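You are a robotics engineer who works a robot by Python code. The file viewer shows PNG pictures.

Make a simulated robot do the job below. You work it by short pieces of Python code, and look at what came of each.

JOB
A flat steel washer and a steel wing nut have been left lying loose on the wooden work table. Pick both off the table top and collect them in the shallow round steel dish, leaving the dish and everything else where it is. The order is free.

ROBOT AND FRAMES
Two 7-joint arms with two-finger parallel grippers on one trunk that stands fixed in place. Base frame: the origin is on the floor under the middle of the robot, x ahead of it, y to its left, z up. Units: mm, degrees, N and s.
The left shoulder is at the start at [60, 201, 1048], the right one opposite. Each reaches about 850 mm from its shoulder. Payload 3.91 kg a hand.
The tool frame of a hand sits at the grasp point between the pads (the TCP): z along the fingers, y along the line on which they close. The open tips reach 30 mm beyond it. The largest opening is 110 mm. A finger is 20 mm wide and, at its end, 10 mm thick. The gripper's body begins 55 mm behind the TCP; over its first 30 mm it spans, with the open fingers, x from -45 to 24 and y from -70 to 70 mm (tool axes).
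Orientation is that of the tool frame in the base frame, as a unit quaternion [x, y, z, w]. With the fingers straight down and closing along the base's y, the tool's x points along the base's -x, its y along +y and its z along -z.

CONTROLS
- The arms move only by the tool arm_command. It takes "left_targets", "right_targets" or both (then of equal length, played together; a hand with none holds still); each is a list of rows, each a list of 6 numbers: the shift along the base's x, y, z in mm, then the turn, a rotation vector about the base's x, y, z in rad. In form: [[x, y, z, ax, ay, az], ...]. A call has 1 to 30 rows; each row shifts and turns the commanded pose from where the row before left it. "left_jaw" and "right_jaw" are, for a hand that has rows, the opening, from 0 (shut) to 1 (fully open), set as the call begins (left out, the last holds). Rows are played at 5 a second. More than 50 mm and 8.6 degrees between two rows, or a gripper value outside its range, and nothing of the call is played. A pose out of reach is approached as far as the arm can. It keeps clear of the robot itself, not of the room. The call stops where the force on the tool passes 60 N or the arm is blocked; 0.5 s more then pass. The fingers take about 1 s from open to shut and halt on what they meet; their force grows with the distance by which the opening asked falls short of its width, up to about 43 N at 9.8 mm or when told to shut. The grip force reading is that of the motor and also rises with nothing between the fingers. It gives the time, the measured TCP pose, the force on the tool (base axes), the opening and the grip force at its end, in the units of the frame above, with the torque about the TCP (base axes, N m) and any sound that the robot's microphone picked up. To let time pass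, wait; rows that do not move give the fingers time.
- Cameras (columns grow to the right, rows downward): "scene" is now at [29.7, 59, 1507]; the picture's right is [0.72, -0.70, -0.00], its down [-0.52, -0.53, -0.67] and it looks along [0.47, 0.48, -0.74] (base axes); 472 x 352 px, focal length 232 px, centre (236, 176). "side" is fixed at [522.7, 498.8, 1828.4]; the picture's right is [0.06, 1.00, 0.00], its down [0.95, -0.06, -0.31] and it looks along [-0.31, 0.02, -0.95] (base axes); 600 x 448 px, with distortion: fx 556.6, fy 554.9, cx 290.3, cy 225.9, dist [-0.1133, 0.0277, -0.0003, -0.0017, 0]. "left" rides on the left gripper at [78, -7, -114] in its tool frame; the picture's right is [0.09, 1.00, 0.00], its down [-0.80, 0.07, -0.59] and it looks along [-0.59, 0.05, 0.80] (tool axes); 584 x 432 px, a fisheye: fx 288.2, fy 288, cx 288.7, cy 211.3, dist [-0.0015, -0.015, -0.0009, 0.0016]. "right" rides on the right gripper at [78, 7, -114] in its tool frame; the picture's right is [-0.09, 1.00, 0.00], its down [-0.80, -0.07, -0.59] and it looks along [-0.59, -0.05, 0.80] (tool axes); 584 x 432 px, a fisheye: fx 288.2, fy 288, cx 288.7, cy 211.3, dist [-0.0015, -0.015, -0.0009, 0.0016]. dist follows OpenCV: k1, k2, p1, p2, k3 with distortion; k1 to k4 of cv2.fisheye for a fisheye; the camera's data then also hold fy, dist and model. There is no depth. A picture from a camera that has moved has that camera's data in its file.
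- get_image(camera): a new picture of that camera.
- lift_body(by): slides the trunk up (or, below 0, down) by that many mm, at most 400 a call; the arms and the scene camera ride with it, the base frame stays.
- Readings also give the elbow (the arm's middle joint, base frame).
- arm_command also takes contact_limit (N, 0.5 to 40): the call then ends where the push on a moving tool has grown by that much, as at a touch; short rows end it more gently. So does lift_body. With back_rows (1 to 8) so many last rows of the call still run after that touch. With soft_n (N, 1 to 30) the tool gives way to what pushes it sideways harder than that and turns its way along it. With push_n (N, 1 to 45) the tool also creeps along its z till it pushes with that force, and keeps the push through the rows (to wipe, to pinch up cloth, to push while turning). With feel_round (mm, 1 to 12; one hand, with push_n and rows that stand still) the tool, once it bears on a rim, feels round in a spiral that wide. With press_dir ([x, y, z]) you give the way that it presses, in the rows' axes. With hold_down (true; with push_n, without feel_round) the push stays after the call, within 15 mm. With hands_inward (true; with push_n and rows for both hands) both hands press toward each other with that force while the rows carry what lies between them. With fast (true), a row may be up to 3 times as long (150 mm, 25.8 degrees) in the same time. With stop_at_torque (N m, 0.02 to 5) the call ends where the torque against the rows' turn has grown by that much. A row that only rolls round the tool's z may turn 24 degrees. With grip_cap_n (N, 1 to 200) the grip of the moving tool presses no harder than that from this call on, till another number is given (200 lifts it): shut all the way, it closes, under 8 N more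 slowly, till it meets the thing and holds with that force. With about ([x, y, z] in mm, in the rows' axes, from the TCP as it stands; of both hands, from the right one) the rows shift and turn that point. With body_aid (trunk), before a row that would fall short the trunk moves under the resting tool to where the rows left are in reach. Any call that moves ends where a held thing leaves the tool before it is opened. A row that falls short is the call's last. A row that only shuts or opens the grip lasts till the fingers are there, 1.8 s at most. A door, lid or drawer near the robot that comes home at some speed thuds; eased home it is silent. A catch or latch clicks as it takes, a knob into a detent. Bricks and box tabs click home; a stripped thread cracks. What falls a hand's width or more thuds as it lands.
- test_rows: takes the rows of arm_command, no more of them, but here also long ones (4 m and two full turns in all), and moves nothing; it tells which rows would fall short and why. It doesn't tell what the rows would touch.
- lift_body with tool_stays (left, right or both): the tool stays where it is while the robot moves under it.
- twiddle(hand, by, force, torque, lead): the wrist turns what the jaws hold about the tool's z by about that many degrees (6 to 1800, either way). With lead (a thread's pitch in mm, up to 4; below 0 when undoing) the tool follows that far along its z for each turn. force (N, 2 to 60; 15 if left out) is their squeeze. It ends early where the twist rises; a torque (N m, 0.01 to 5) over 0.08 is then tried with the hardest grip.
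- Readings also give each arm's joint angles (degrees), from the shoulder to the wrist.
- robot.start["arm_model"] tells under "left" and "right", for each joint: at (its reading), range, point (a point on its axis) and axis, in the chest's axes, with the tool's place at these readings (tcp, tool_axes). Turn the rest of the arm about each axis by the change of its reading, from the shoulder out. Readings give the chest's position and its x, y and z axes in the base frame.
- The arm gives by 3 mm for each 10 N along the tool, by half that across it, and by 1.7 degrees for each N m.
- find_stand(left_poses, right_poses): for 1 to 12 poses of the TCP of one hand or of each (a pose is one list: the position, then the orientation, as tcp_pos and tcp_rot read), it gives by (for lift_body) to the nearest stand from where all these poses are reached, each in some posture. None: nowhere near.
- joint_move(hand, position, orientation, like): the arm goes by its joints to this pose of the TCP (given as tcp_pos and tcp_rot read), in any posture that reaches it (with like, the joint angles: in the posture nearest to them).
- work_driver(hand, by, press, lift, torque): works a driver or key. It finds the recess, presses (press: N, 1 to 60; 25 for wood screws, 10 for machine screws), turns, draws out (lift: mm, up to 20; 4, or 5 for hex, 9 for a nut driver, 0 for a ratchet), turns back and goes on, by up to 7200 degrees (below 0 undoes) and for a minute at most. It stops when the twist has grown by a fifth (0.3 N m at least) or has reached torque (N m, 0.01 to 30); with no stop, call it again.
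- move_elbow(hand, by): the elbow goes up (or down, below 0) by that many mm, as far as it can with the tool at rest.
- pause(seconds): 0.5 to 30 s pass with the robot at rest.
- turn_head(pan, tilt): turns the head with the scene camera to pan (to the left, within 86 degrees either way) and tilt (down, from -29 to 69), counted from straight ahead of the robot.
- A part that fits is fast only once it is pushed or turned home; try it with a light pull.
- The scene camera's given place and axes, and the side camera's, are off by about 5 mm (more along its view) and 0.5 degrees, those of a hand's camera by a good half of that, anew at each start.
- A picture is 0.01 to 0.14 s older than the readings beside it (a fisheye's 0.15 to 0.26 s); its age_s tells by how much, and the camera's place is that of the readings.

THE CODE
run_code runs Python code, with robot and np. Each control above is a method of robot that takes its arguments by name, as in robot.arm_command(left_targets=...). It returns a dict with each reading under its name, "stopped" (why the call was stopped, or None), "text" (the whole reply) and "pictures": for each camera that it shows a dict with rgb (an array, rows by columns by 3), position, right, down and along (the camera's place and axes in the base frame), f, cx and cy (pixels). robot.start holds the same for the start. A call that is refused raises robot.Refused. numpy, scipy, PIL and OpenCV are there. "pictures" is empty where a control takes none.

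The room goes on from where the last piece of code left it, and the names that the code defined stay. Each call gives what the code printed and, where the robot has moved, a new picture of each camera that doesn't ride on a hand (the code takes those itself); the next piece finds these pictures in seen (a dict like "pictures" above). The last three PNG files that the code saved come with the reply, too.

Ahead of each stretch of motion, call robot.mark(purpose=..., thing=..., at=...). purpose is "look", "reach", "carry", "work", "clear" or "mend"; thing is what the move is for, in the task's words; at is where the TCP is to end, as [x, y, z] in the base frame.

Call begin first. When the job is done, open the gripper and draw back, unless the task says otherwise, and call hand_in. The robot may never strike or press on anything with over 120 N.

Request:
begin()

```text
The code runs in /workdir/runs/start0.
t: 0.0
left_tcp_pos: [69.1, 586.2, 1052.7]
left_tcp_rot: [0.0, 1.0, 0.0, 0.0]
left_ft_force: [0.6, 0.5, 1.0]
left_ft_torque: [0.0, -0.03, -0.02]
left_grip_width: 110.1
left_gripper_force: 0.1
left_joint angles: [74.5, -4.0, -13.1, 95.2, -1.7, 68.6, -87.4]
left_elbow: [54.2, 297.7, 1374.1]
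right_tcp_pos: [437.4, 84.0, 1136.6]
right_tcp_rot: [0.0, 1.0, 0.0, -0.002]
right_ft_force: [0.4, -0.9, 0.2]
right_ft_torque: [-0.03, 0.01, -0.01]
right_grip_width: 110.1
right_gripper_force: 0.0
right_joint angles: [-46.8, 41.4, -4.3, 62.3, -11.6, 90.3, 44.6]
right_elbow: [213.4, -134.9, 1343.2]
trunk travel left (down, up): [-492.0, 98.0]
chest position: [1.7, 0.4, 1048.0]
chest axes: [[1.0, -0.0002, -0.0019], [0.0002, 1.0, -0.0004], [0.0019, 0.0004, 1.0]]
head pan, tilt: [45.7, 47.6]
at 0 s; pictures: scene, side
```

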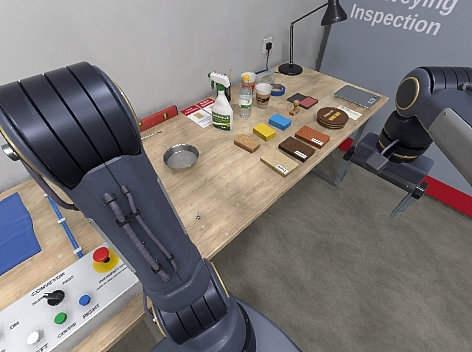

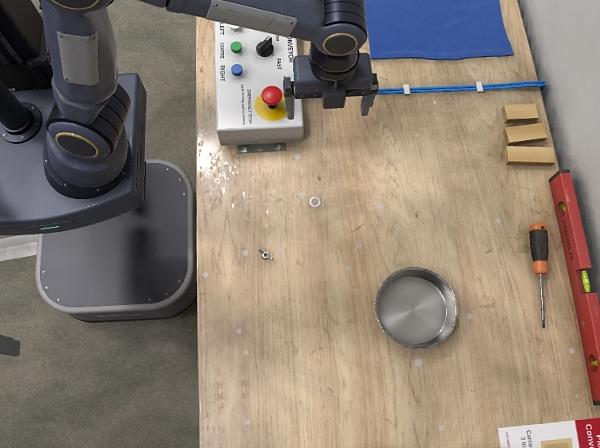

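```python
from PIL import Image
import cv2
print(robot.start.keys())
for k,p in robot.start['pictures'].items():
    print(k,{a:b for a,b in p.items() if a!='rgb'})
print(robot.start['arm_model'])
def crop(p,box,s,name):
    im=Image.fromarray(p['rgb']).crop(box); im=im.resize((im.width*s,im.height*s),Image.BICUBIC); im.save(name)
P=robot.start['pictures']
crop(P['side'],(240,180,340,280),9,'a.png')
crop(P['scene'],(140,130,260,250),8,'b.png')
L=robot.get_image(camera='left')
print(L['text'])
pl=L['pictures']['left'];print({a:b for a,b in pl.items() if a!='rgb'})
crop(pl,(0,0,584,432),2,'c.png')
```

```text
dict_keys(['stopped', 'text', 't', 'left_tcp_pos', 'left_tcp_rot', 'left_ft_force', 'left_ft_torque', 'left_grip_width', 'left_gripper_force', 'left_joint angles', 'left_elbow', 'right_tcp_pos', 'right_tcp_rot', 'right_ft_force', 'right_ft_torque', 'right_grip_width', 'right_gripper_force', 'right_joint angles', 'right_elbow', 'trunk travel left (down, up)', 'chest position', 'chest axes', 'head pan, tilt', 'pictures', 'arm_model'])
scene {'position': array([  29.7,   59. , 1507. ]), 'right': array([ 0.7162, -0.6979, -0.0011]), 'down': array([-0.5168, -0.5293, -0.6729]), 'along': array([ 0.4691,  0.4825, -0.7397]), 'f': 231.6, 'cx': 236.0, 'cy': 176.0, 'age_s': 0.037}
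right {'position': array([ 360.2,   90.1, 1251.9]), 'right': array([ 8.86e-02,  9.96e-01, -8.00e-04]), 'down': array([ 0.8012, -0.0708,  0.5942]), 'along': array([ 0.5918, -0.0533, -0.8043]), 'f': 288.2, 'cx': 288.7, 'cy': 211.3, 'fy': 288.0, 'dist': array([-0.0015, -0.015 , -0.0009,  0.0016]), 'model': 'fisheye', 'age_s': 0.228}
left {'position': array([  -9.7,  580.1, 1167.1]), 'right': array([-0.0883,  0.9961, -0.0013]), 'down': array([0.8009, 0.0718, 0.5945]), 'along': array([ 0.5923,  0.0515, -0.8041]), 'f': 288.2, 'cx': 288.7, 'cy': 211.3, 'fy': 288.0, 'dist': array([-0.0015, -0.015 , -0.0009,  0.0016]), 'model': 'fisheye', 'age_s': 0.222}
side {'position': array([ 522.7,  498.8, 1828.4]), 'right': array([0.0584, 0.9983, 0.    ]), 'down': array([ 0.9504, -0.0556, -0.3061]), 'along': array([-0.3056,  0.0179, -0.952 ]), 'f': 556.6, 'cx': 290.3, 'cy': 225.9, 'fy': 554.9, 'dist': array([-0.1133,  0.0277, -0.0003, -0.0017,  0.    ]), 'model': 'radial', 'age_s': 0.032}
{'left': {'at': [74.48, -3.97, -13.15, 95.22, -1.74, 68.61, -87.42], 'range': [[-129.0, 129.0], [-84.0, 118.0], [-147.0, 147.0], [2.0, 152.0], [-164.0, 164.0], [-115.0, 115.0], [-172.0, 172.0]], 'point': [[58.3, 145.9, -150.9], [58.0, 201.0, 0.3], [55.9, 229.3, 97.6], [51.1, 295.3, 324.8], [55.4, 388.2, 288.4], [64.5, 585.6, 211.2], [64.7, 585.6, 141.2]], 'axis': [[-0.0018, 0.3425, 0.9395], [-0.9634, 0.2514, -0.0935], [0.0204, -0.279, -0.9601], [-0.999, 0.034, -0.0311], [-0.043, -0.9304, 0.3641], [-0.999, 0.0451, -0.0027], [-0.0028, -0.0005, 1.0]], 'slides': [False, False, False, False, False, False, False], 'tcp': [65.1, 585.7, 6.2], 'tool_axes': [[-1.0, 0.0, -0.0028], [0.0, 1.0, 0.0005], [0.0028, 0.0005, -1.0]]}, 'right': {'at': [-46.84, 41.36, -4.33, 62.3, -11.63, 90.35, 44.58], 'range': [[-129.0, 129.0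], [-84.0, 118.0], [-147.0, 147.0], [2.0, 152.0], [-164.0, 164.0], [-115.0, 115.0], [-172.0, 172.0]], 'point': [[58.3, -146.6, -151.1], [58.0, -201.8, 0.1], [103.7, -182.0, 88.5], [210.2, -135.9, 294.6], [281.3, -65.8, 295.4], [432.4, 83.2, 297.2], [432.6, 83.2, 227.2]], 'axis': [[0.0018, 0.3433, -0.9393], [-0.7299, 0.6424, 0.2334], [0.4503, 0.1951, 0.8713], [-0.689, 0.6966, 0.2002], [0.7121, 0.702, 0.0083], [-0.702, 0.7121, -0.0014], [0.0025, 0.0006, -1.0]], 'slides': [False, False, False, False, False, False, False], 'tcp': [432.9, 83.3, 92.2], 'tool_axes': [[-1.0, -0.0001, -0.0025], [-0.0001, 1.0, 0.0006], [0.0025, 0.0006, -1.0]]}}
taken
{'position': array([  -9.7,  580.1, 1167.1]), 'right': array([-0.0883,  0.9961, -0.0013]), 'down': array([0.8009, 0.0718, 0.5945]), 'along': array([ 0.5923,  0.0515, -0.8041]), 'f': 288.2, 'cx': 288.7, 'cy': 211.3, 'fy': 288.0, 'dist': array([-0.0015, -0.015 , -0.0009,  0.0016]), 'model': 'fisheye', 'age_s': 0.222}
at 0 s; pictures: a.png, b.png, c.png
```

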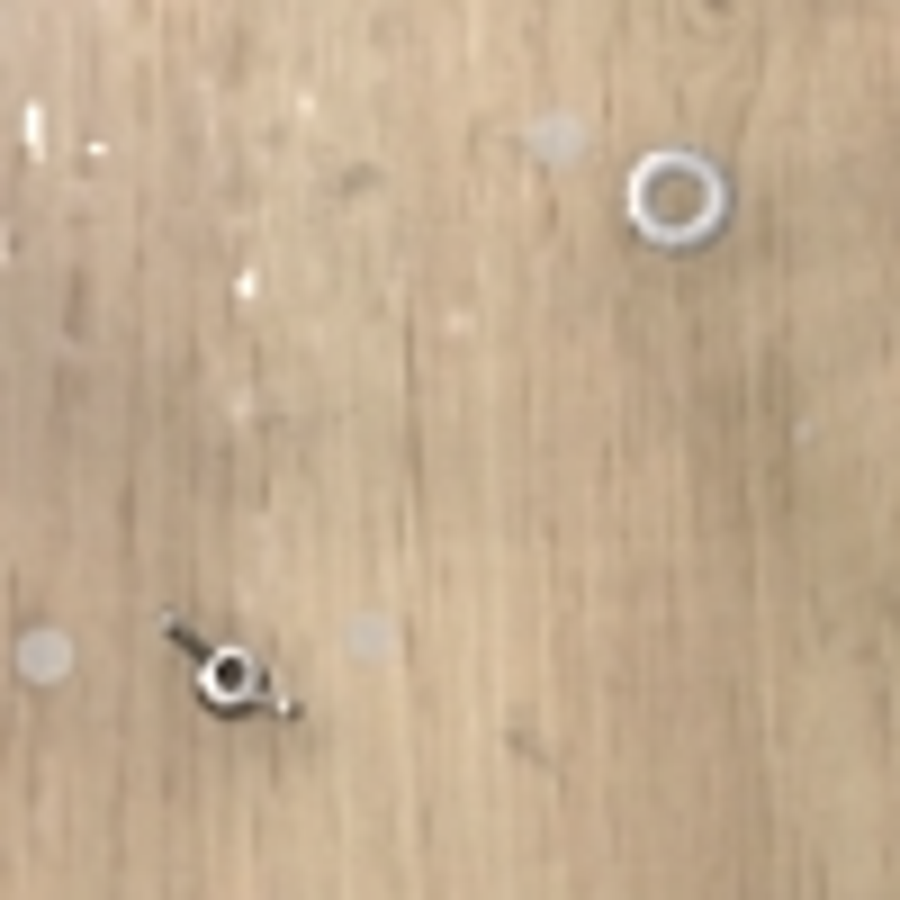

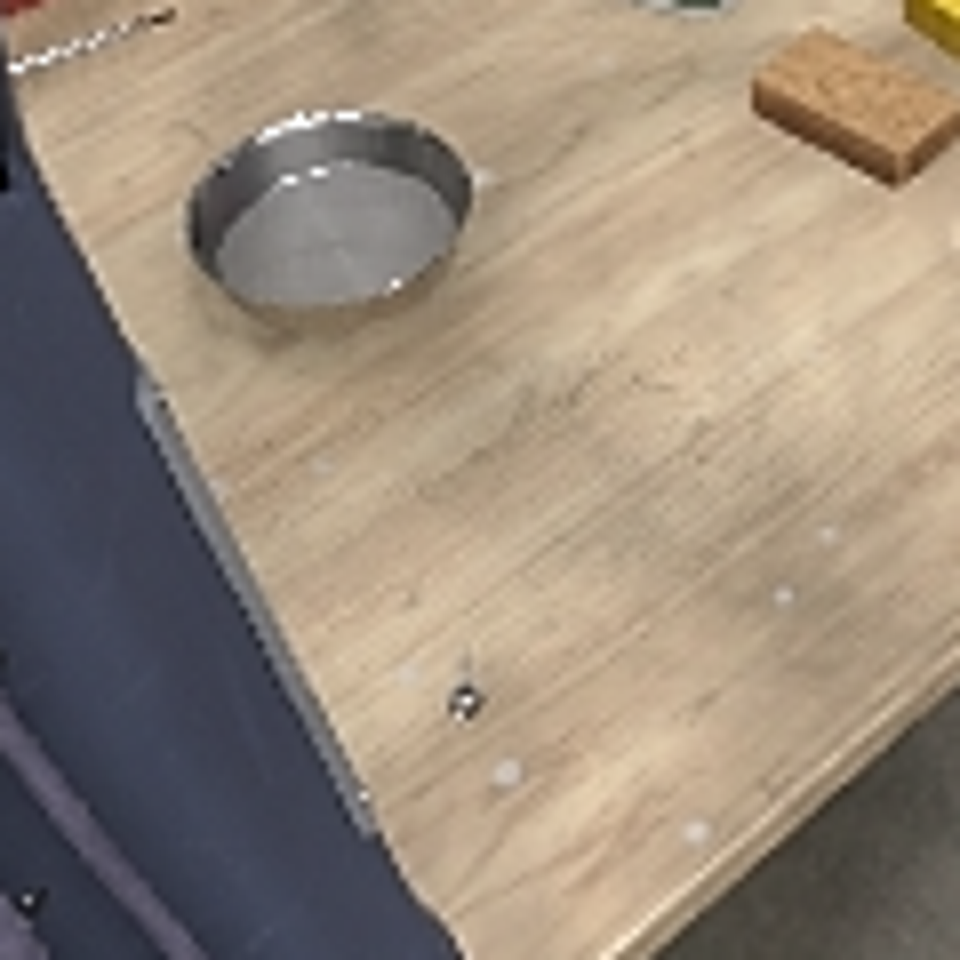

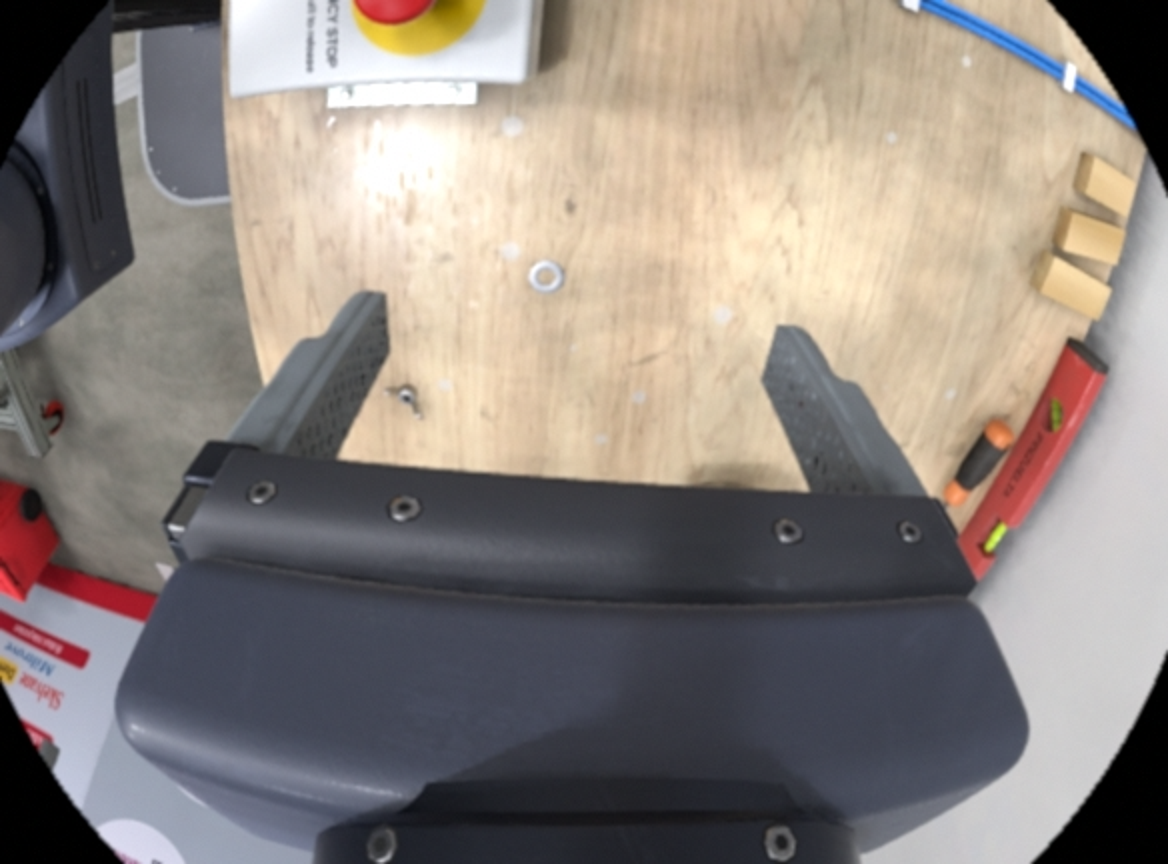

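```python
from scipy.spatial.transform import Rotation as Rot
def K(p): return np.array([[p['f'],0,p['cx']],[0,p.get('fy',p['f']),p['cy']],[0,0,1.]])
def RM(p): return np.array([p['right'],p['down'],p['along']]).T
def ray(p,uv):
    pt=np.array([[uv]],float); m=p.get('model')
    if m=='fisheye': n=cv2.fisheye.undistortPoints(pt,K(p),np.array(p['dist'],float))[0,0]
    elif m=='radial': n=cv2.undistortPoints(pt,K(p),np.array(p['dist'],float))[0,0]
    else: n=np.array([(uv[0]-p['cx'])/p['f'],(uv[1]-p['cy'])/p['f']])
    d=RM(p)@np.array([n[0],n[1],1]); return np.array(p['position'],float),d/np.linalg.norm(d)
def proj(p,X):
    X=np.atleast_2d(np.array(X,float)); c=(X-p['position'])@RM(p); m=p.get('model')
    if m=='fisheye': return cv2.fisheye.projectPoints(c[None],np.zeros(3),np.zeros(3),K(p),np.array(p['dist'],float))[0].reshape(-1,2)
    return cv2.projectPoints(c,np.zeros(3),np.zeros(3),K(p),np.array(p.get('dist',np.zeros(5)),float))[0].reshape(-1,2)
def onz(p,uv,z):
    o,d=ray(p,uv); return o+d*(z-o[2])/d[2]
def tri(*obs):
    A=np.zeros((3,3));b=np.zeros(3);rs=[ray(p,uv) for p,uv in obs]
    for o,d in rs:
        M=np.eye(3)-np.outer(d,d);A+=M;b+=M@o
    X=np.linalg.solve(A,b)
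    return X.round(1),[round(float(np.linalg.norm(np.cross(X-o,d))),1) for o,d in rs]
def un(box,s,x,y): return (box[0]+(x+.5)/s-.5,box[1]+(y+.5)/s-.5)
S=P['side'];C=P['scene']
s_=lambda x,y:(S,un((240,180),9,x,y)); c_=lambda x,y:(C,un((140,130),8,x,y)); l_=lambda x,y:(pl,un((0,0),2,x,y))
print('washer',tri(s_(678,197),l_(546,276)))
print('nut',tri(s_(230,675),l_(407,395)),tri(s_(230,675),c_(464,700)),tri(s_(230,675),l_(407,395),c_(464,700)))
print('spot',tri(s_(370,637),l_(446,386),c_(406,674)))
print('spot2',tri(s_(45,656),c_(507,773)))
print('spot3',tri(s_(557,139),l_(510,251)))
crop(S,(360,250,480,370),8,'a.png')
crop(pl,(180,110,300,230),8,'b.png')
crop(S,(0,0,600,448),2,'c.png')
```

```text
washer (array([141.9, 570.4, 792.1]), [0.4, 0.4])
nut (array([246.7, 466.5, 797.9]), [0.1, 0.1]) (array([244.7, 469.6, 802.4]), [4.2, 4.2]) (array([244.3, 468.9, 802.7]), [4.2, 1.3, 4.4])
spot (array([235.9, 499.7, 798.6]), [5.1, 1.0, 5.3])
spot2 (array([236.9, 430.4, 797.4]), [4.3, 4.3])
spot3 (array([125.8, 544.6, 790. ]), [0.3, 0.3])
at 0 s; pictures: a.png, b.png, c.png
```

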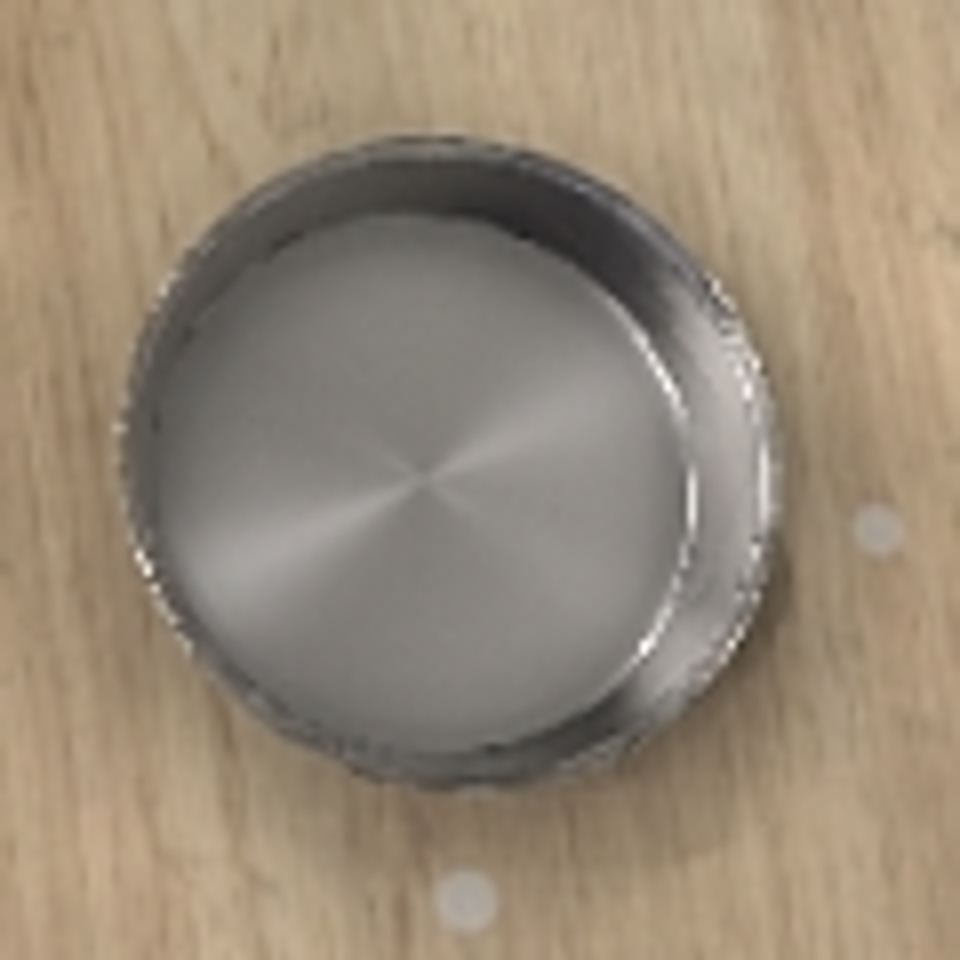

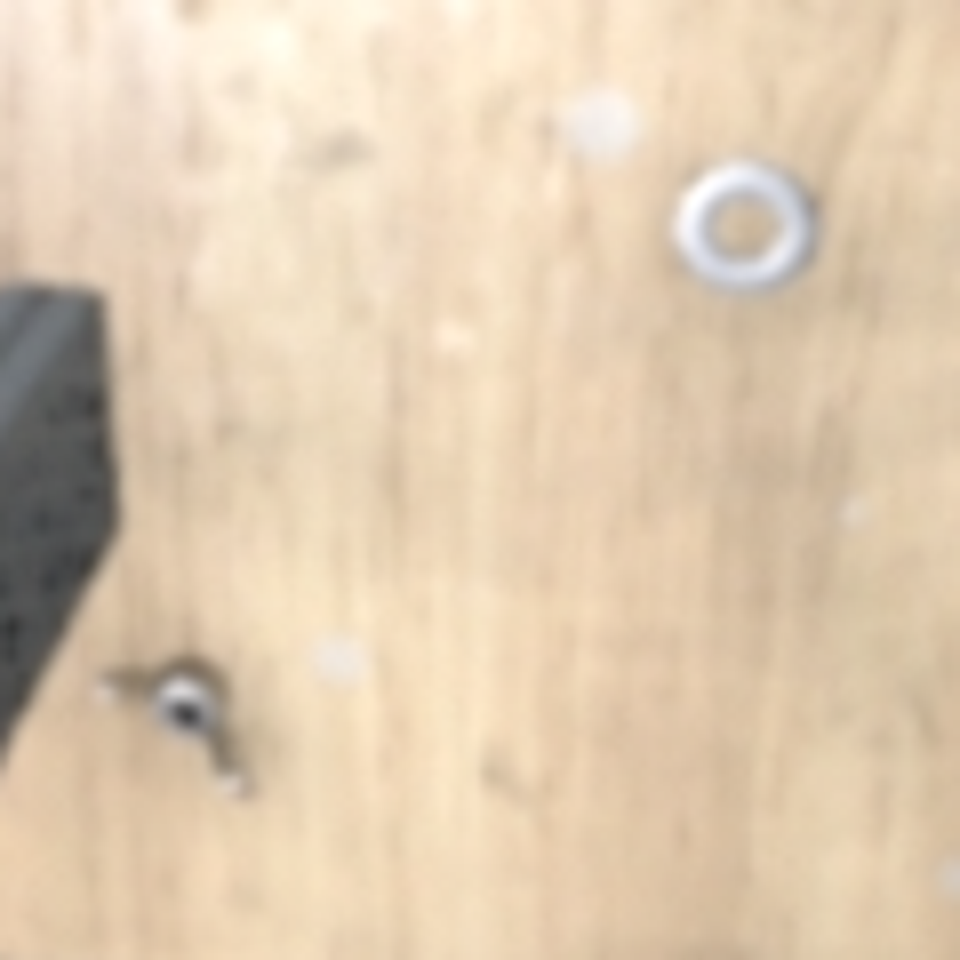

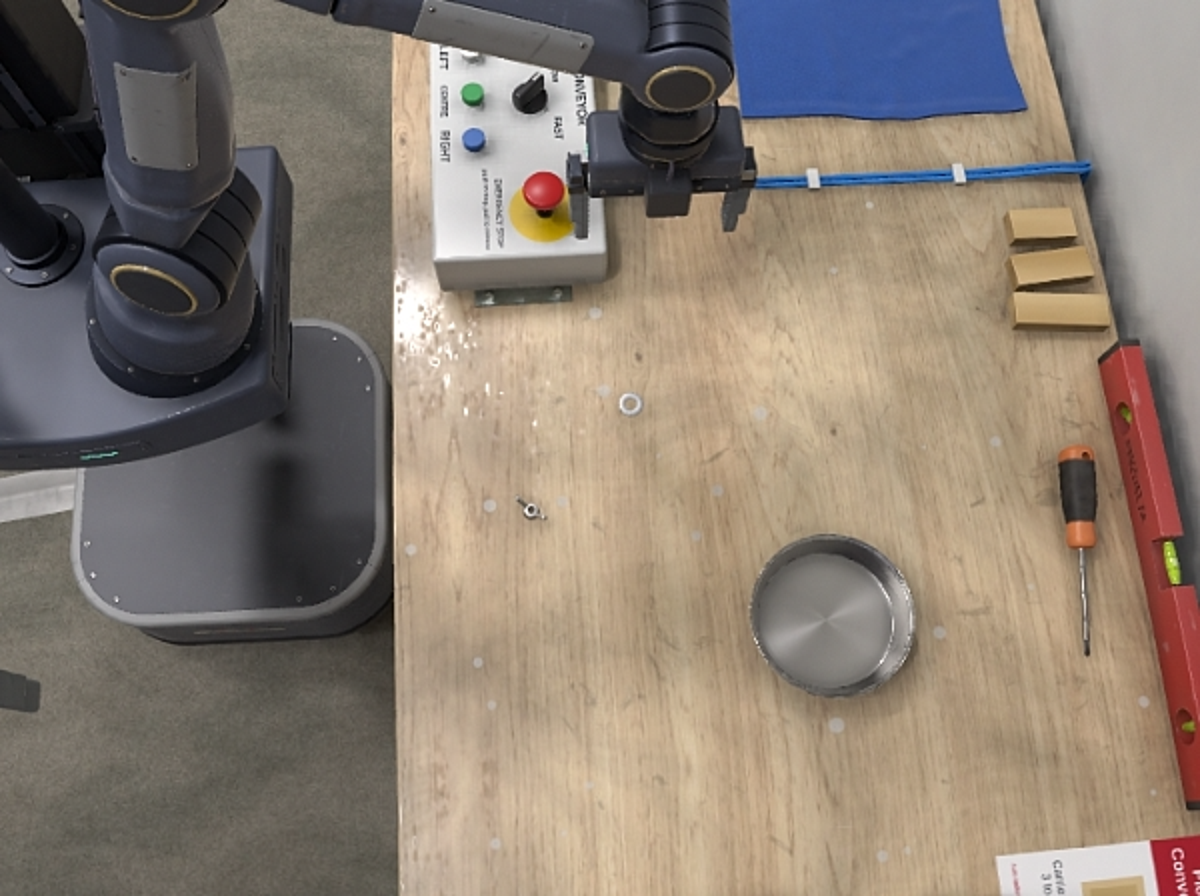

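```python
d_=lambda x,y:un((360,250),8,x,y)
print('dish floor',onz(S,d_(424,482),792),tri((S,d_(424,482)),c_(337,245)))
for z in (815,820,825,830):
    pts=np.array([onz(S,d_(*q),z) for q in [(118,450),(778,470),(430,134),(460,790)]]);print(z,pts.round(0).tolist(),pts.mean(0))
print([onz(S,d_(*q),792).round() for q in [(158,470),(692,490),(410,214),(440,752)]])
a=tri(s_(167,618),(pl,un((180,110),8,105,690)));b=tri(s_(288,708),(pl,un((180,110),8,235,787)));print(a,b)
v=b[0]-a[0];print(np.degrees(np.arctan2(v[1],v[0])),np.linalg.norm(v))
print(np.linalg.norm(onz(pl,un((180,110),8,675,227),792)-onz(pl,un((180,110),8,815,227),792)))
tcp=np.array(robot.start['left_tcp_pos'])
im=cv2.resize(pl['rgb'],None,fx=2,fy=2,interpolation=cv2.INTER_CUBIC)
for sy in(-1,1):
    for dx in(-10,10):
        for dz in (0,-30):
            u=proj(pl,tcp+[dx,55*sy,dz])[0];cv2.circle(im,(int(u[0]*2+.5),int(u[1]*2+.5)),3,(255,0,0),-1)
Image.fromarray(im).save('c.png')
print(robot.test_rows(left_targets=[[73,-16,-170,0,0,0],[0,0,-62,0,0,0],[0,0,70,0,0,0],[215,160,0,0,0,0],[0,0,-65,0,0,0],[0,0,65,0,0,0],[-111,-263,0,0,0,0.85],[0,0,-70,0,0,0]])['text'])
print(robot.test_rows(left_targets=[[73,-16,-170,0,0,0.85],[0,0,-62,0,0,0],[0,0,70,0,0,0],[215,160,0,0,0,0],[0,0,-65,0,0,0],[0,0,65,0,0,0],[-111,-263,0,0,0,0],[0,0,-70,0,0,0]])['text'])
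```

```text
dish floor [369.51345344 738.30657313 792.        ] (array([368.9, 736.6, 814. ]), [4.9, 4.9])
815 [[361.0, 663.0, 815.0], [376.0, 816.0, 815.0], [291.0, 744.0, 815.0], [443.0, 733.0, 815.0]] [367.74691611 739.12556916 815.        ]
820 [[362.0, 662.0, 820.0], [376.0, 815.0, 820.0], [292.0, 743.0, 820.0], [444.0, 732.0, 820.0]] [368.51143696 737.93983021 820.        ]
825 [[362.0, 661.0, 825.0], [377.0, 813.0, 825.0], [293.0, 742.0, 825.0], [444.0, 731.0, 825.0]] [369.2759578  736.75409127 825.        ]
830 [[363.0, 661.0, 830.0], [378.0, 811.0, 830.0], [294.0, 741.0, 830.0], [445.0, 730.0, 830.0]] [370.04047864 735.56835233 830.        ]
[array([363., 676., 792.]), array([376., 802., 792.]), array([305., 743., 792.]), array([433., 735., 792.])]
(array([236.7, 453.8, 810.5]), [0.6, 0.6]) (array([257.8, 478.4, 810.3]), [0.5, 0.5])
49.379530061362956 32.41002931192749
24.361206299353167
every row is in reach
every row is in reach
at 0 s; pictures: scene, side, c.png
```

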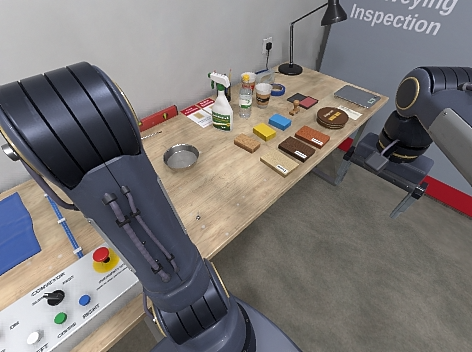

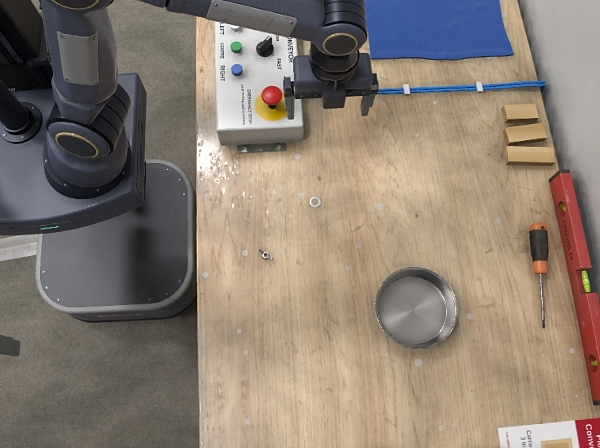

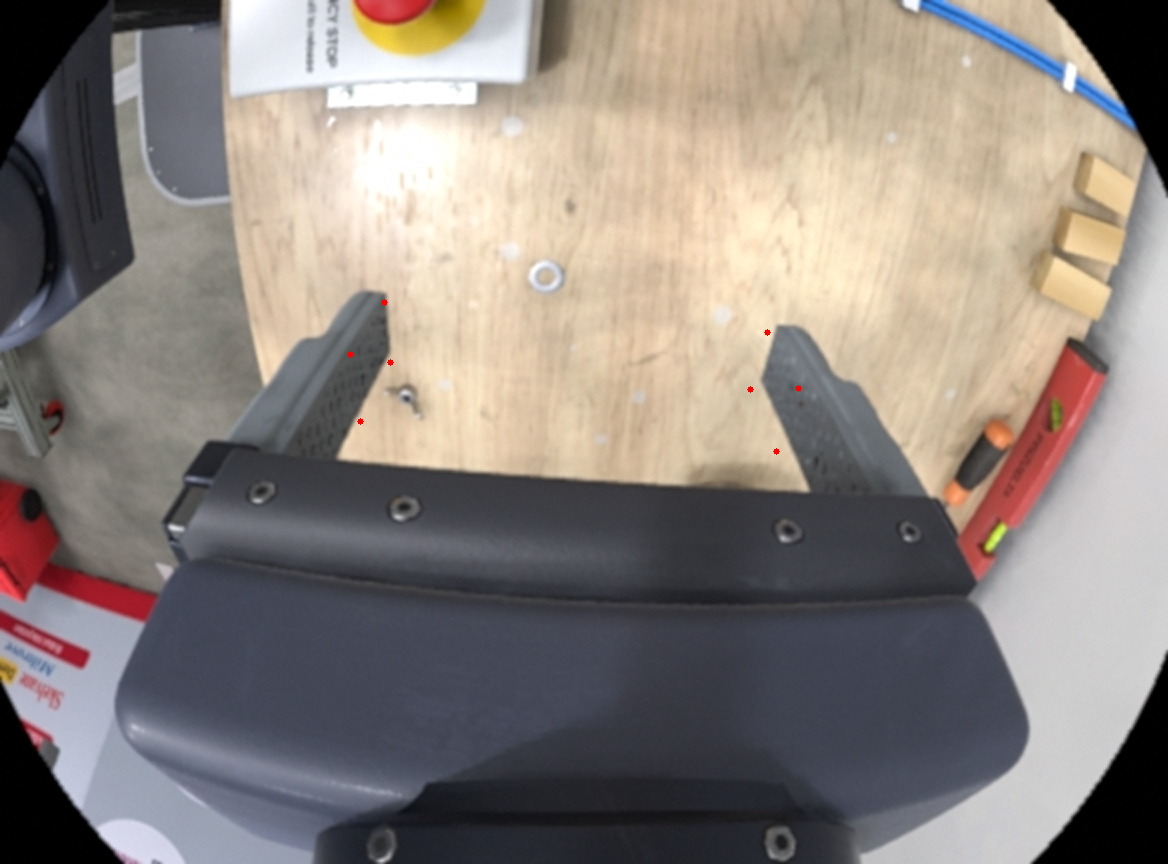

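```python
state=robot.start
def show(r):
    global state
    state=r
    R=Rot.from_quat(r['left_tcp_rot'])*Rot.from_quat([0,1,0,0]).inv()
    print('t',r['t'],'stop',r['stopped'],'pos',r['left_tcp_pos'],'rot',np.degrees(R.as_rotvec()).round(2),'F',r['left_ft_force'],'T',r['left_ft_torque'],'w',r['left_grip_width'],'gf',r['left_gripper_force'])
    for l in r['text'].splitlines():
        if not l.startswith(('left_','right_','chest','head','trunk','t:')): print('  ',l)
    return r
def path(pts,yaw=0,step=38,nmin=3,smooth=2):
    p=[np.array(state['left_tcp_pos'],float)]+[np.array(q,float) for q in pts]
    for _ in range(smooth if len(p)>2 else 0):
        q=[p[0]]
        for a,b in zip(p[:-1],p[1:]):
            L=np.linalg.norm(b-a);k=min(.25,25/max(L,1e-6));q+=[a+(b-a)*k,b-(b-a)*k]
        p=q+[p[-1]]
    p=np.array(p);s=np.r_[0,np.cumsum(np.linalg.norm(np.diff(p,axis=0),axis=1))]
    n=nmin
    while True:
        w=np.minimum(1,np.minimum(np.arange(n)+.7,n-np.arange(n)-.4)/2.5);w/=w.sum()
        if w.max()*s[-1]<=step and w.max()*abs(yaw)<=8: break
        n+=1
    u=np.r_[0,np.cumsum(w)]*s[-1]
    X=np.array([np.interp(u,s,p[:,i]) for i in range(3)]).T
    return [[*map(float,d),0.,0.,float(np.radians(yaw)*k)] for d,k in zip(np.diff(X,axis=0),w)]
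def hand():
    return robot.get_image(camera='left')['pictures']['left']
print(onz(S,(303,140),790),onz(S,(303,127),860))
robot.mark(purpose='reach',thing='flat steel washer',at=[142,570,820])
show(robot.arm_command(left_targets=path([[143,569,920],[143,569,860]]),left_jaw=0.38))
h1=hand();st1=state
crop(h1,(0,0,584,432),2,'c.png');crop(h1,(220,110,370,220),7,'b.png')
```

```text
[  4.02524285 555.52955175 790.        ] [ 10.83478336 553.58713763 860.        ]
t 2.9 stop None pos [142.0, 567.7, 862.5] rot [-0.11  0.11  0.11] F [-0.3, 0.1, 0.2] T [0.01, -0.04, -0.01] w 41.7 gf 0.1
   left joints allow a turn about the tool's z of: [130.0, -300.0]
at 3 s; pictures: scene, side, c.png, b.png
```

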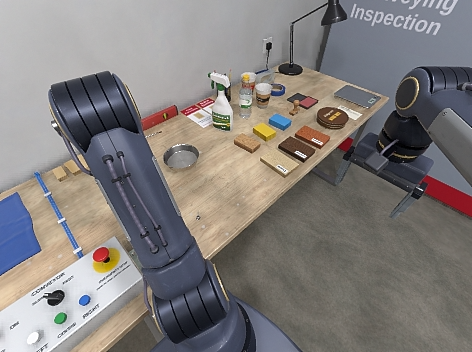

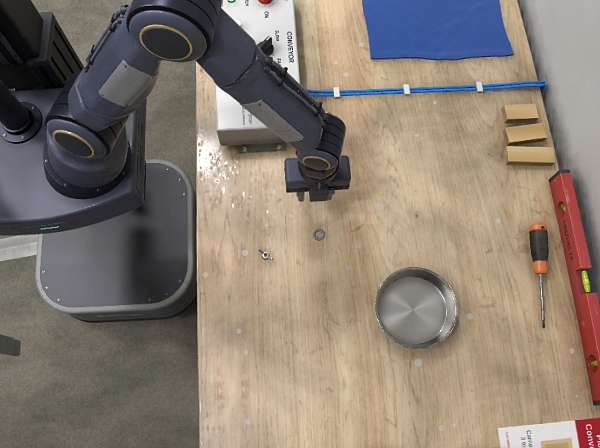

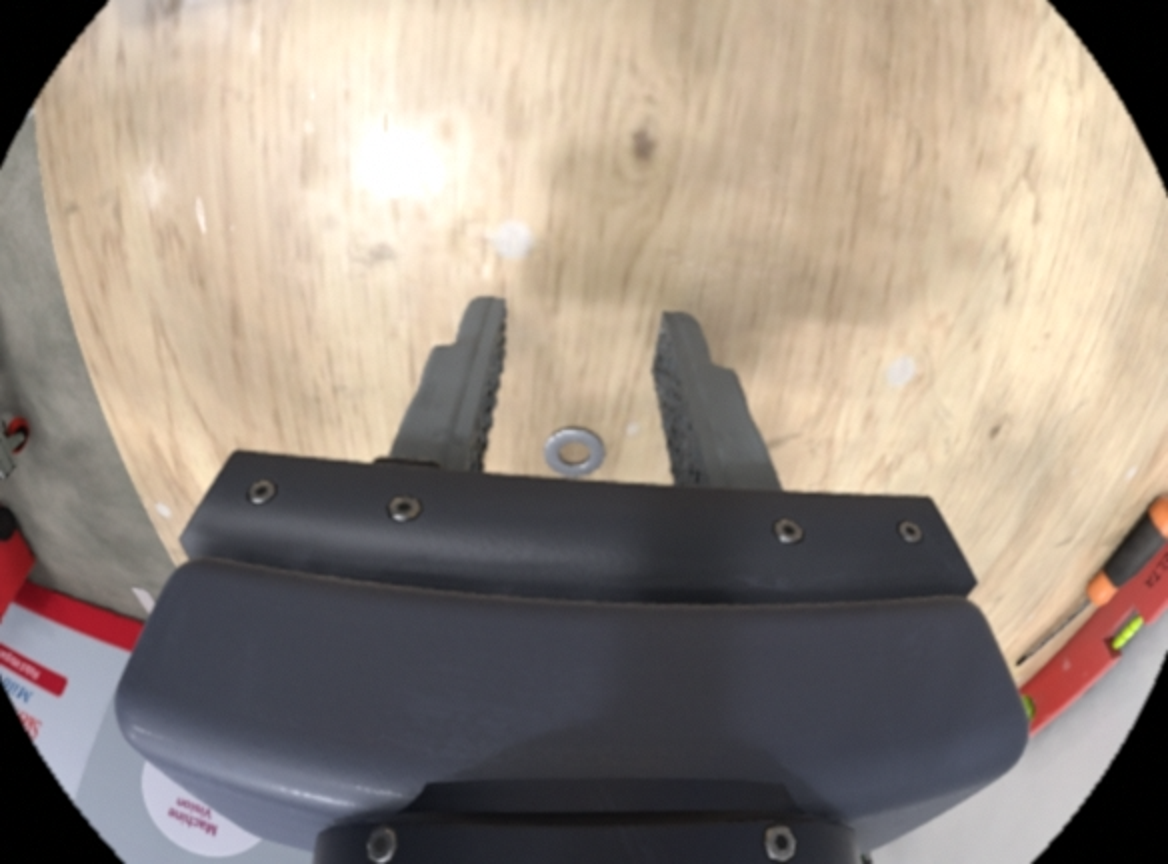

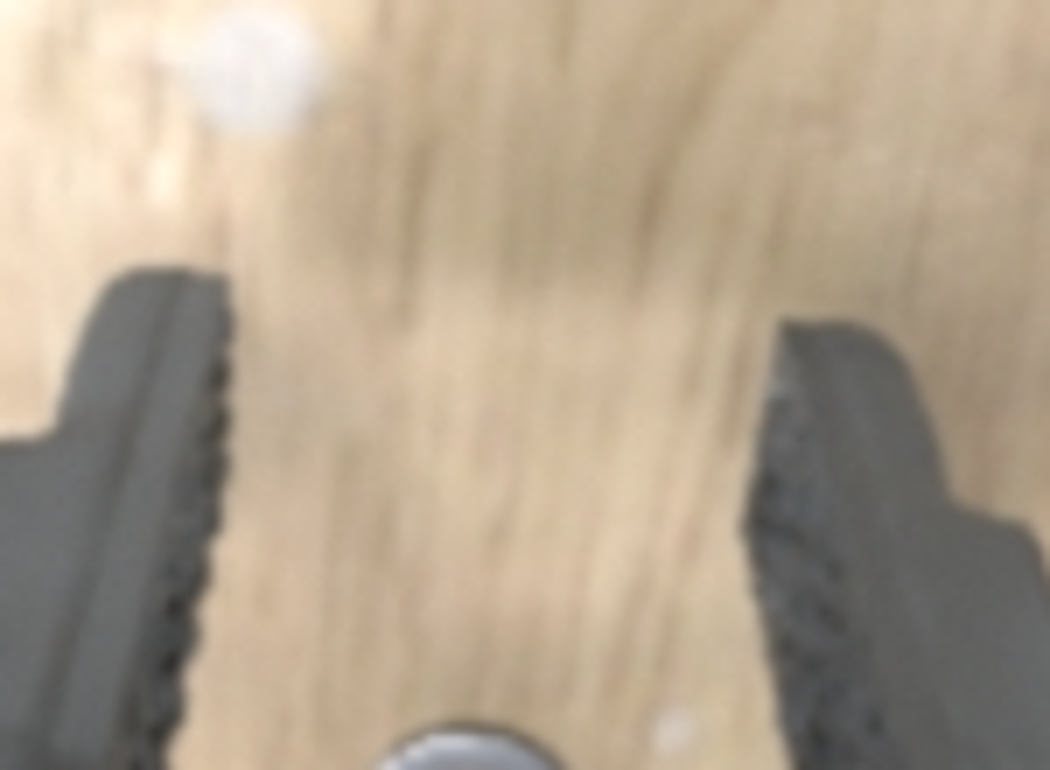

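```python
h_=lambda x,y:(h1,un((0,0),2,x,y))
print('spot3',tri(l_(510,251),h_(513,240)))
print('knot',tri(l_(570,206),h_(642,146)))
print('spot4',tri(l_(722,316),h_(901,372)))
print('spot5',tri((pl,un((180,110),8,852,512)),h_(633,429)))
h2=hand();S2=robot.get_image(camera='side')['pictures']['side']
print('washer',onz(*h_(575,452),792),onz(S2,(319,234),792))
crop(h2,(230,140,350,250),8,'b.png');crop(S2,(240,180,340,280),9,'a.png')
print(state['text'])
```

```text
spot3 (array([134. , 542.3, 767.2]), [0.4, 0.4])
knot (array([ 90.2, 583.1, 790.6]), [0.2, 0.2])
spot4 (array([156.5, 698.1, 799.8]), [0.1, 0.1])
spot5 (array([193.1, 593.3, 800.8]), [0.5, 0.5])
washer [213.94636962 572.39516555 792.        ] [209.8679681  573.12669423 792.        ]
t: 2.9
left_tcp_pos: [142.0, 567.7, 862.5]
left_tcp_rot: [-0.001, 1.0, -0.001, -0.001]
left_ft_force: [-0.3, 0.1, 0.2]
left_ft_torque: [0.01, -0.04, -0.01]
left_grip_width: 41.7
left_gripper_force: 0.1
left_joint angles: [68.8, 16.0, -9.1, 109.6, -3.4, 35.1, -74.7]
left_elbow: [93.2, 394.4, 1321.0]
right_tcp_pos: [437.1, 84.5, 1136.6]
right_tcp_rot: [0.0, 1.0, 0.0, -0.002]
right_ft_force: [-0.1, -0.4, 0.2]
right_ft_torque: [0.0, 0.01, 0.01]
right_grip_width: 110.1
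right_gripper_force: 0.0
right_joint angles: [-46.9, 41.4, -4.3, 62.3, -11.6, 90.4, 44.6]
right_elbow: [213.4, -134.9, 1343.2]
left joints allow a turn about the tool's z of: [130.0, -300.0]
trunk travel left (down, up): [-492.0, 98.0]
chest position: [1.8, 0.5, 1048.0]
chest axes: [[1.0, 0.0, -0.0021], [0.0, 1.0, -0.0005], [0.0021, 0.0005, 1.0]]
head pan, tilt: [45.7, 47.6]
at 3 s; pictures: b.png, a.png
```

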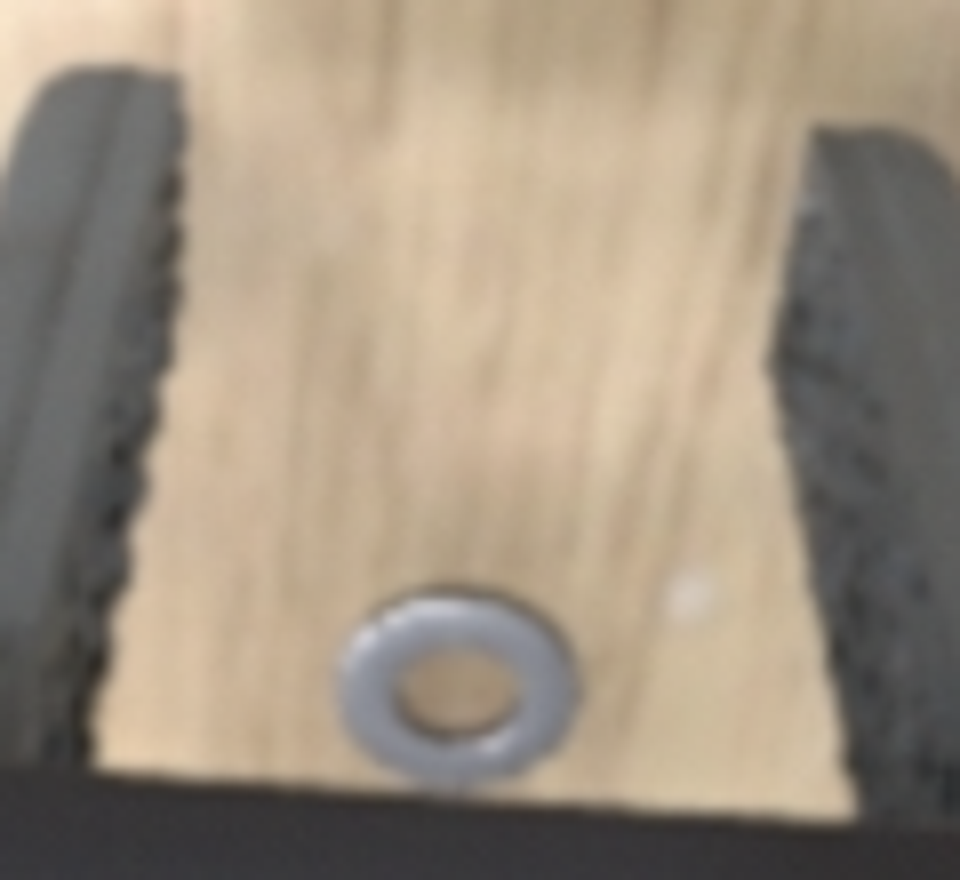

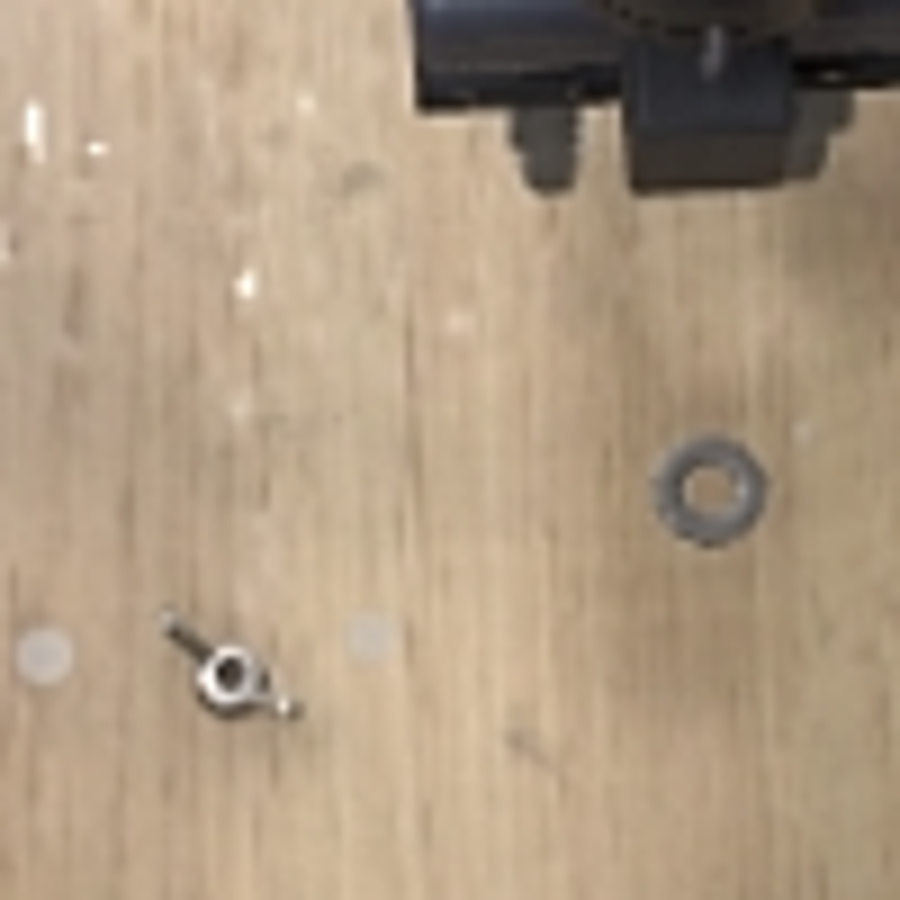

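```python
from scipy.optimize import least_squares
def adj(p,e):
    q=dict(p);R=RM(p);q['position']=np.array(p['position'])+R@e[:3];R2=R@Rot.from_rotvec(np.radians(e[3:6])).as_matrix()
    q['right'],q['down'],q['along']=R2.T;return q
def refine(p,uv,r,sign=1):
    # centroid of a pale (blue-rich) spot
    a=p['rgb'].astype(float);g=a[...,2]/(a[...,0]+1) if sign>0 else -a.sum(2)
    u=np.array(uv,float)
    for _ in range(5):
        yy,xx=np.mgrid[:g.shape[0],:g.shape[1]];d=np.hypot(xx-u[0],yy-u[1])
        bg=np.median(g[(d>r)&(d<r+3)]);w=np.clip(g-bg,0,None)*(d<=r);w=np.clip(w-.3*w.max(),0,None)
        u=np.array([(w*xx).sum(),(w*yy).sum()])/w.sum()
    return u
f2=lambda x,y:un((0,0),2,x,y)
obs={'s3':[('h',pl,refine(pl,f2(510,251),6)),('h',h1,refine(h1,f2(513,240),12)),('s',S,refine(S,s_(557,139)[1],5))],
'knot':[('h',pl,refine(pl,f2(570,206),5,-1)),('h',h1,refine(h1,f2(642,146),10,-1)),('s',S,refine(S,f2(638,357),3.5,-1))],
's4':[('h',pl,refine(pl,f2(722,316),6)),('h',h1,refine(h1,f2(901,372),10)),('s',S,refine(S,f2(760,413),5))],
's5':[('h',pl,refine(pl,un((180,110),8,852,512),3)),('h',h1,refine(h1,f2(633,429),5)),('s',S,refine(S,s_(805,433)[1],2.5))],
's1':[('h',pl,refine(pl,f2(446,386),5)),('s',S,refine(S,s_(370,637)[1],4)),('c',C,c_(406,674)[1])],
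's2':[('s',S,refine(S,s_(45,656)[1],5)),('c',C,c_(507,773)[1])],
's6':[('h',h1,refine(h1,f2(163,510),5)),('s',S,refine(S,f2(411,550),4)),('c',C,c_(695,831)[1])],
's7':[('h',pl,refine(pl,f2(511,127),7)),('s',S,refine(S,f2(595,313),5))],
's8':[('h',pl,refine(pl,f2(639,397),5)),('s',S,refine(S,f2(717,491),4))],
's9':[('h',pl,refine(pl,f2(950,394),4)),('s',S,refine(S,f2(996,442),4)),('h',h1,refine(h1,f2(1130,473),4))],
's10':[('h',pl,refine(pl,f2(966,61),4)),('s',S,refine(S,f2(869,205),3))],
's11':[('h',pl,refine(pl,f2(892,137),4)),('s',S,refine(S,f2(834,271),3))],
's12':[('s',S,refine(S,f2(478,662),4)),('c',C,c_(784,596)[1])],
'k2':[('h',h1,refine(h1,f2(967,431),4,-1)),('s',S,refine(S,f2(834,432),3,-1))],
}
names=list(obs)
tips=[(pl,robot.start,[10,-55,30],f2(385,293)),(pl,robot.start,[-10,-55,30],f2(389,351)),(pl,robot.start,[10,55,30],f2(778,326)),(pl,robot.start,[-10,55,30],f2(762,381)),
(h1,st1,[10,-20.85,30],un((230,140),8,184,76)),(h1,st1,[10,20.85,30],un((230,140),8,812,126)),(h1,st1,[-10,20.85,30],un((230,140),8,768,362))]
def res(x):
    E={'h':x[:6],'s':x[6:12],'c':x[12:18]};z=x[18];r=[]
    for i,n in enumerate(names):
        X=[x[19+2*i],x[20+2*i],z]
        for k,p,uv in obs[n]: r+=list((proj(adj(p,E[k]),X)[0]-uv)/.4)
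    for p,s,t,uv in tips:
        X=np.array(s['left_tcp_pos'])+Rot.from_quat(s['left_tcp_rot']).apply(t);r+=list((proj(adj(p,E['h']),X)[0]-uv)/.8)
    r+=list(x[:6]/[2,2,3,.3,.3,.3])+list(x[6:12]/[4,4,7,.5,.5,.5])+list(x[12:18]/[4,4,7,.5,.5,.5])
    return np.array(r)
x0=np.r_[np.zeros(18),795,np.concatenate([onz(obs[n][0][1],obs[n][0][2],795)[:2] for n in names])]
sol=least_squares(res,x0,loss='soft_l1');x=sol.x;print(x[:19].round(2),np.sqrt(np.linalg.inv(sol.jac.T@sol.jac)[18,18]));print(sol.fun.round(1))
EH,ES,EC,ZT=x[:6],x[6:12],x[12:18],x[18]
print('washer',onz(adj(h2,EH),un((230,140),8,458,692),ZT+2.5),onz(adj(S2,ES),s_(711,491)[1],ZT+2.5))
print('dish',onz(adj(S,ES),d_(424,482),ZT+2))
print('nut',tri((adj(S,ES),s_(230,673)[1]),(adj(pl,EH),un((180,110),8,186,708))))
```

```text
[-3.1000e-01  1.2700e+00  4.6500e+00 -2.2000e-01 -3.2000e-01  5.0000e-02
  6.0000e-02 -4.6000e-01  7.4000e-01  4.0000e-02 -7.0000e-02  3.8000e-01
  1.5500e+00  9.6000e-01  3.0100e+00 -1.6000e-01  4.5000e-01 -2.0000e-02
  7.9748e+02] 1.2615049842402435
[ -1.1  -0.5   0.3   0.4   0.2  -0.4  -0.4   0.7   0.   -0.5   0.8   0.5
   0.2   0.1  -0.3  -0.1   0.3  -0.2  -0.2  -0.2   0.2   0.1  -0.3   0.3
  -0.1  -0.2   0.3  -0.1   0.7  -0.2  -0.1  -0.   -0.1  -0.1   0.9  -0.5
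  -0.6   0.2   0.1   0.3  -0.4   0.    0.6  -0.2  -0.1   0.1   0.1  -0.1
   0.    0.9  -0.1  -0.4  -0.1  -0.3   0.1  -0.1  -0.1   0.1  -0.1  -0.
   0.1   0.   -0.2   0.2  -0.7   0.1   0.9   0.4 -14.8   0.1  -0.8  -0.4
   0.2   2.2  -1.2  -1.7  -1.7   0.7   2.2  -0.3   0.4  -0.6   0.5   1.4
  -0.2   0.6   1.6  -0.7  -1.1   0.2   0.   -0.1   0.1   0.1  -0.1   0.8
   0.4   0.2   0.4  -0.3   0.9  -0. ]
washer [210.39614399 570.23994971 799.97915381] [211.52318309 570.39675333 799.97915381]
dish [370.69510708 734.10326391 799.47915381]
nut (array([246.8, 465.8, 805.5]), [0.3, 0.3])
at 3 s; pictures: none, as the robot has not moved
```

```python
robot.mark(purpose='reach',thing='flat steel washer',at=[210.5,570.3,827])
show(robot.arm_command(left_targets=path([[203,570.3,856],[210.5,570.3,841]],step=28)))
def overlay(h,zt,name,box=(220,120,370,240),s=7):
    p=adj(h,EH);im=np.array(Image.fromarray(h['rgb']).crop(box).resize(((box[2]-box[0])*s,(box[3]-box[1])*s),Image.BICUBIC))
    R=Rot.from_quat(state['left_tcp_rot']);w=state['left_grip_width']/2
    for t in [(0,0),(10,w),(-10,w),(10,-w),(-10,-w)]:
        X=np.array(state['left_tcp_pos'])+R.apply([*t,30]);X[2]=zt
        u=(proj(p,X)[0]-box[:2]+.5)*s-.5;cv2.circle(im,(int(u[0]),int(u[1])),5,(255,0,0),-1)
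    Image.fromarray(im).save(name)
h3=hand();st3=state;overlay(h3,ZT+2.5,'b.png')
```

```text
t 4.2 stop None pos [211.5, 571.7, 840.4] rot [-0.23  0.34  0.11] F [0.8, 0.5, -1.1] T [-0.02, 0.01, 0.01] w 41.7 gf 0.1
   left joints allow a turn about the tool's z of: [150.0, -290.0]
at 4 s; pictures: scene, side, b.png
```

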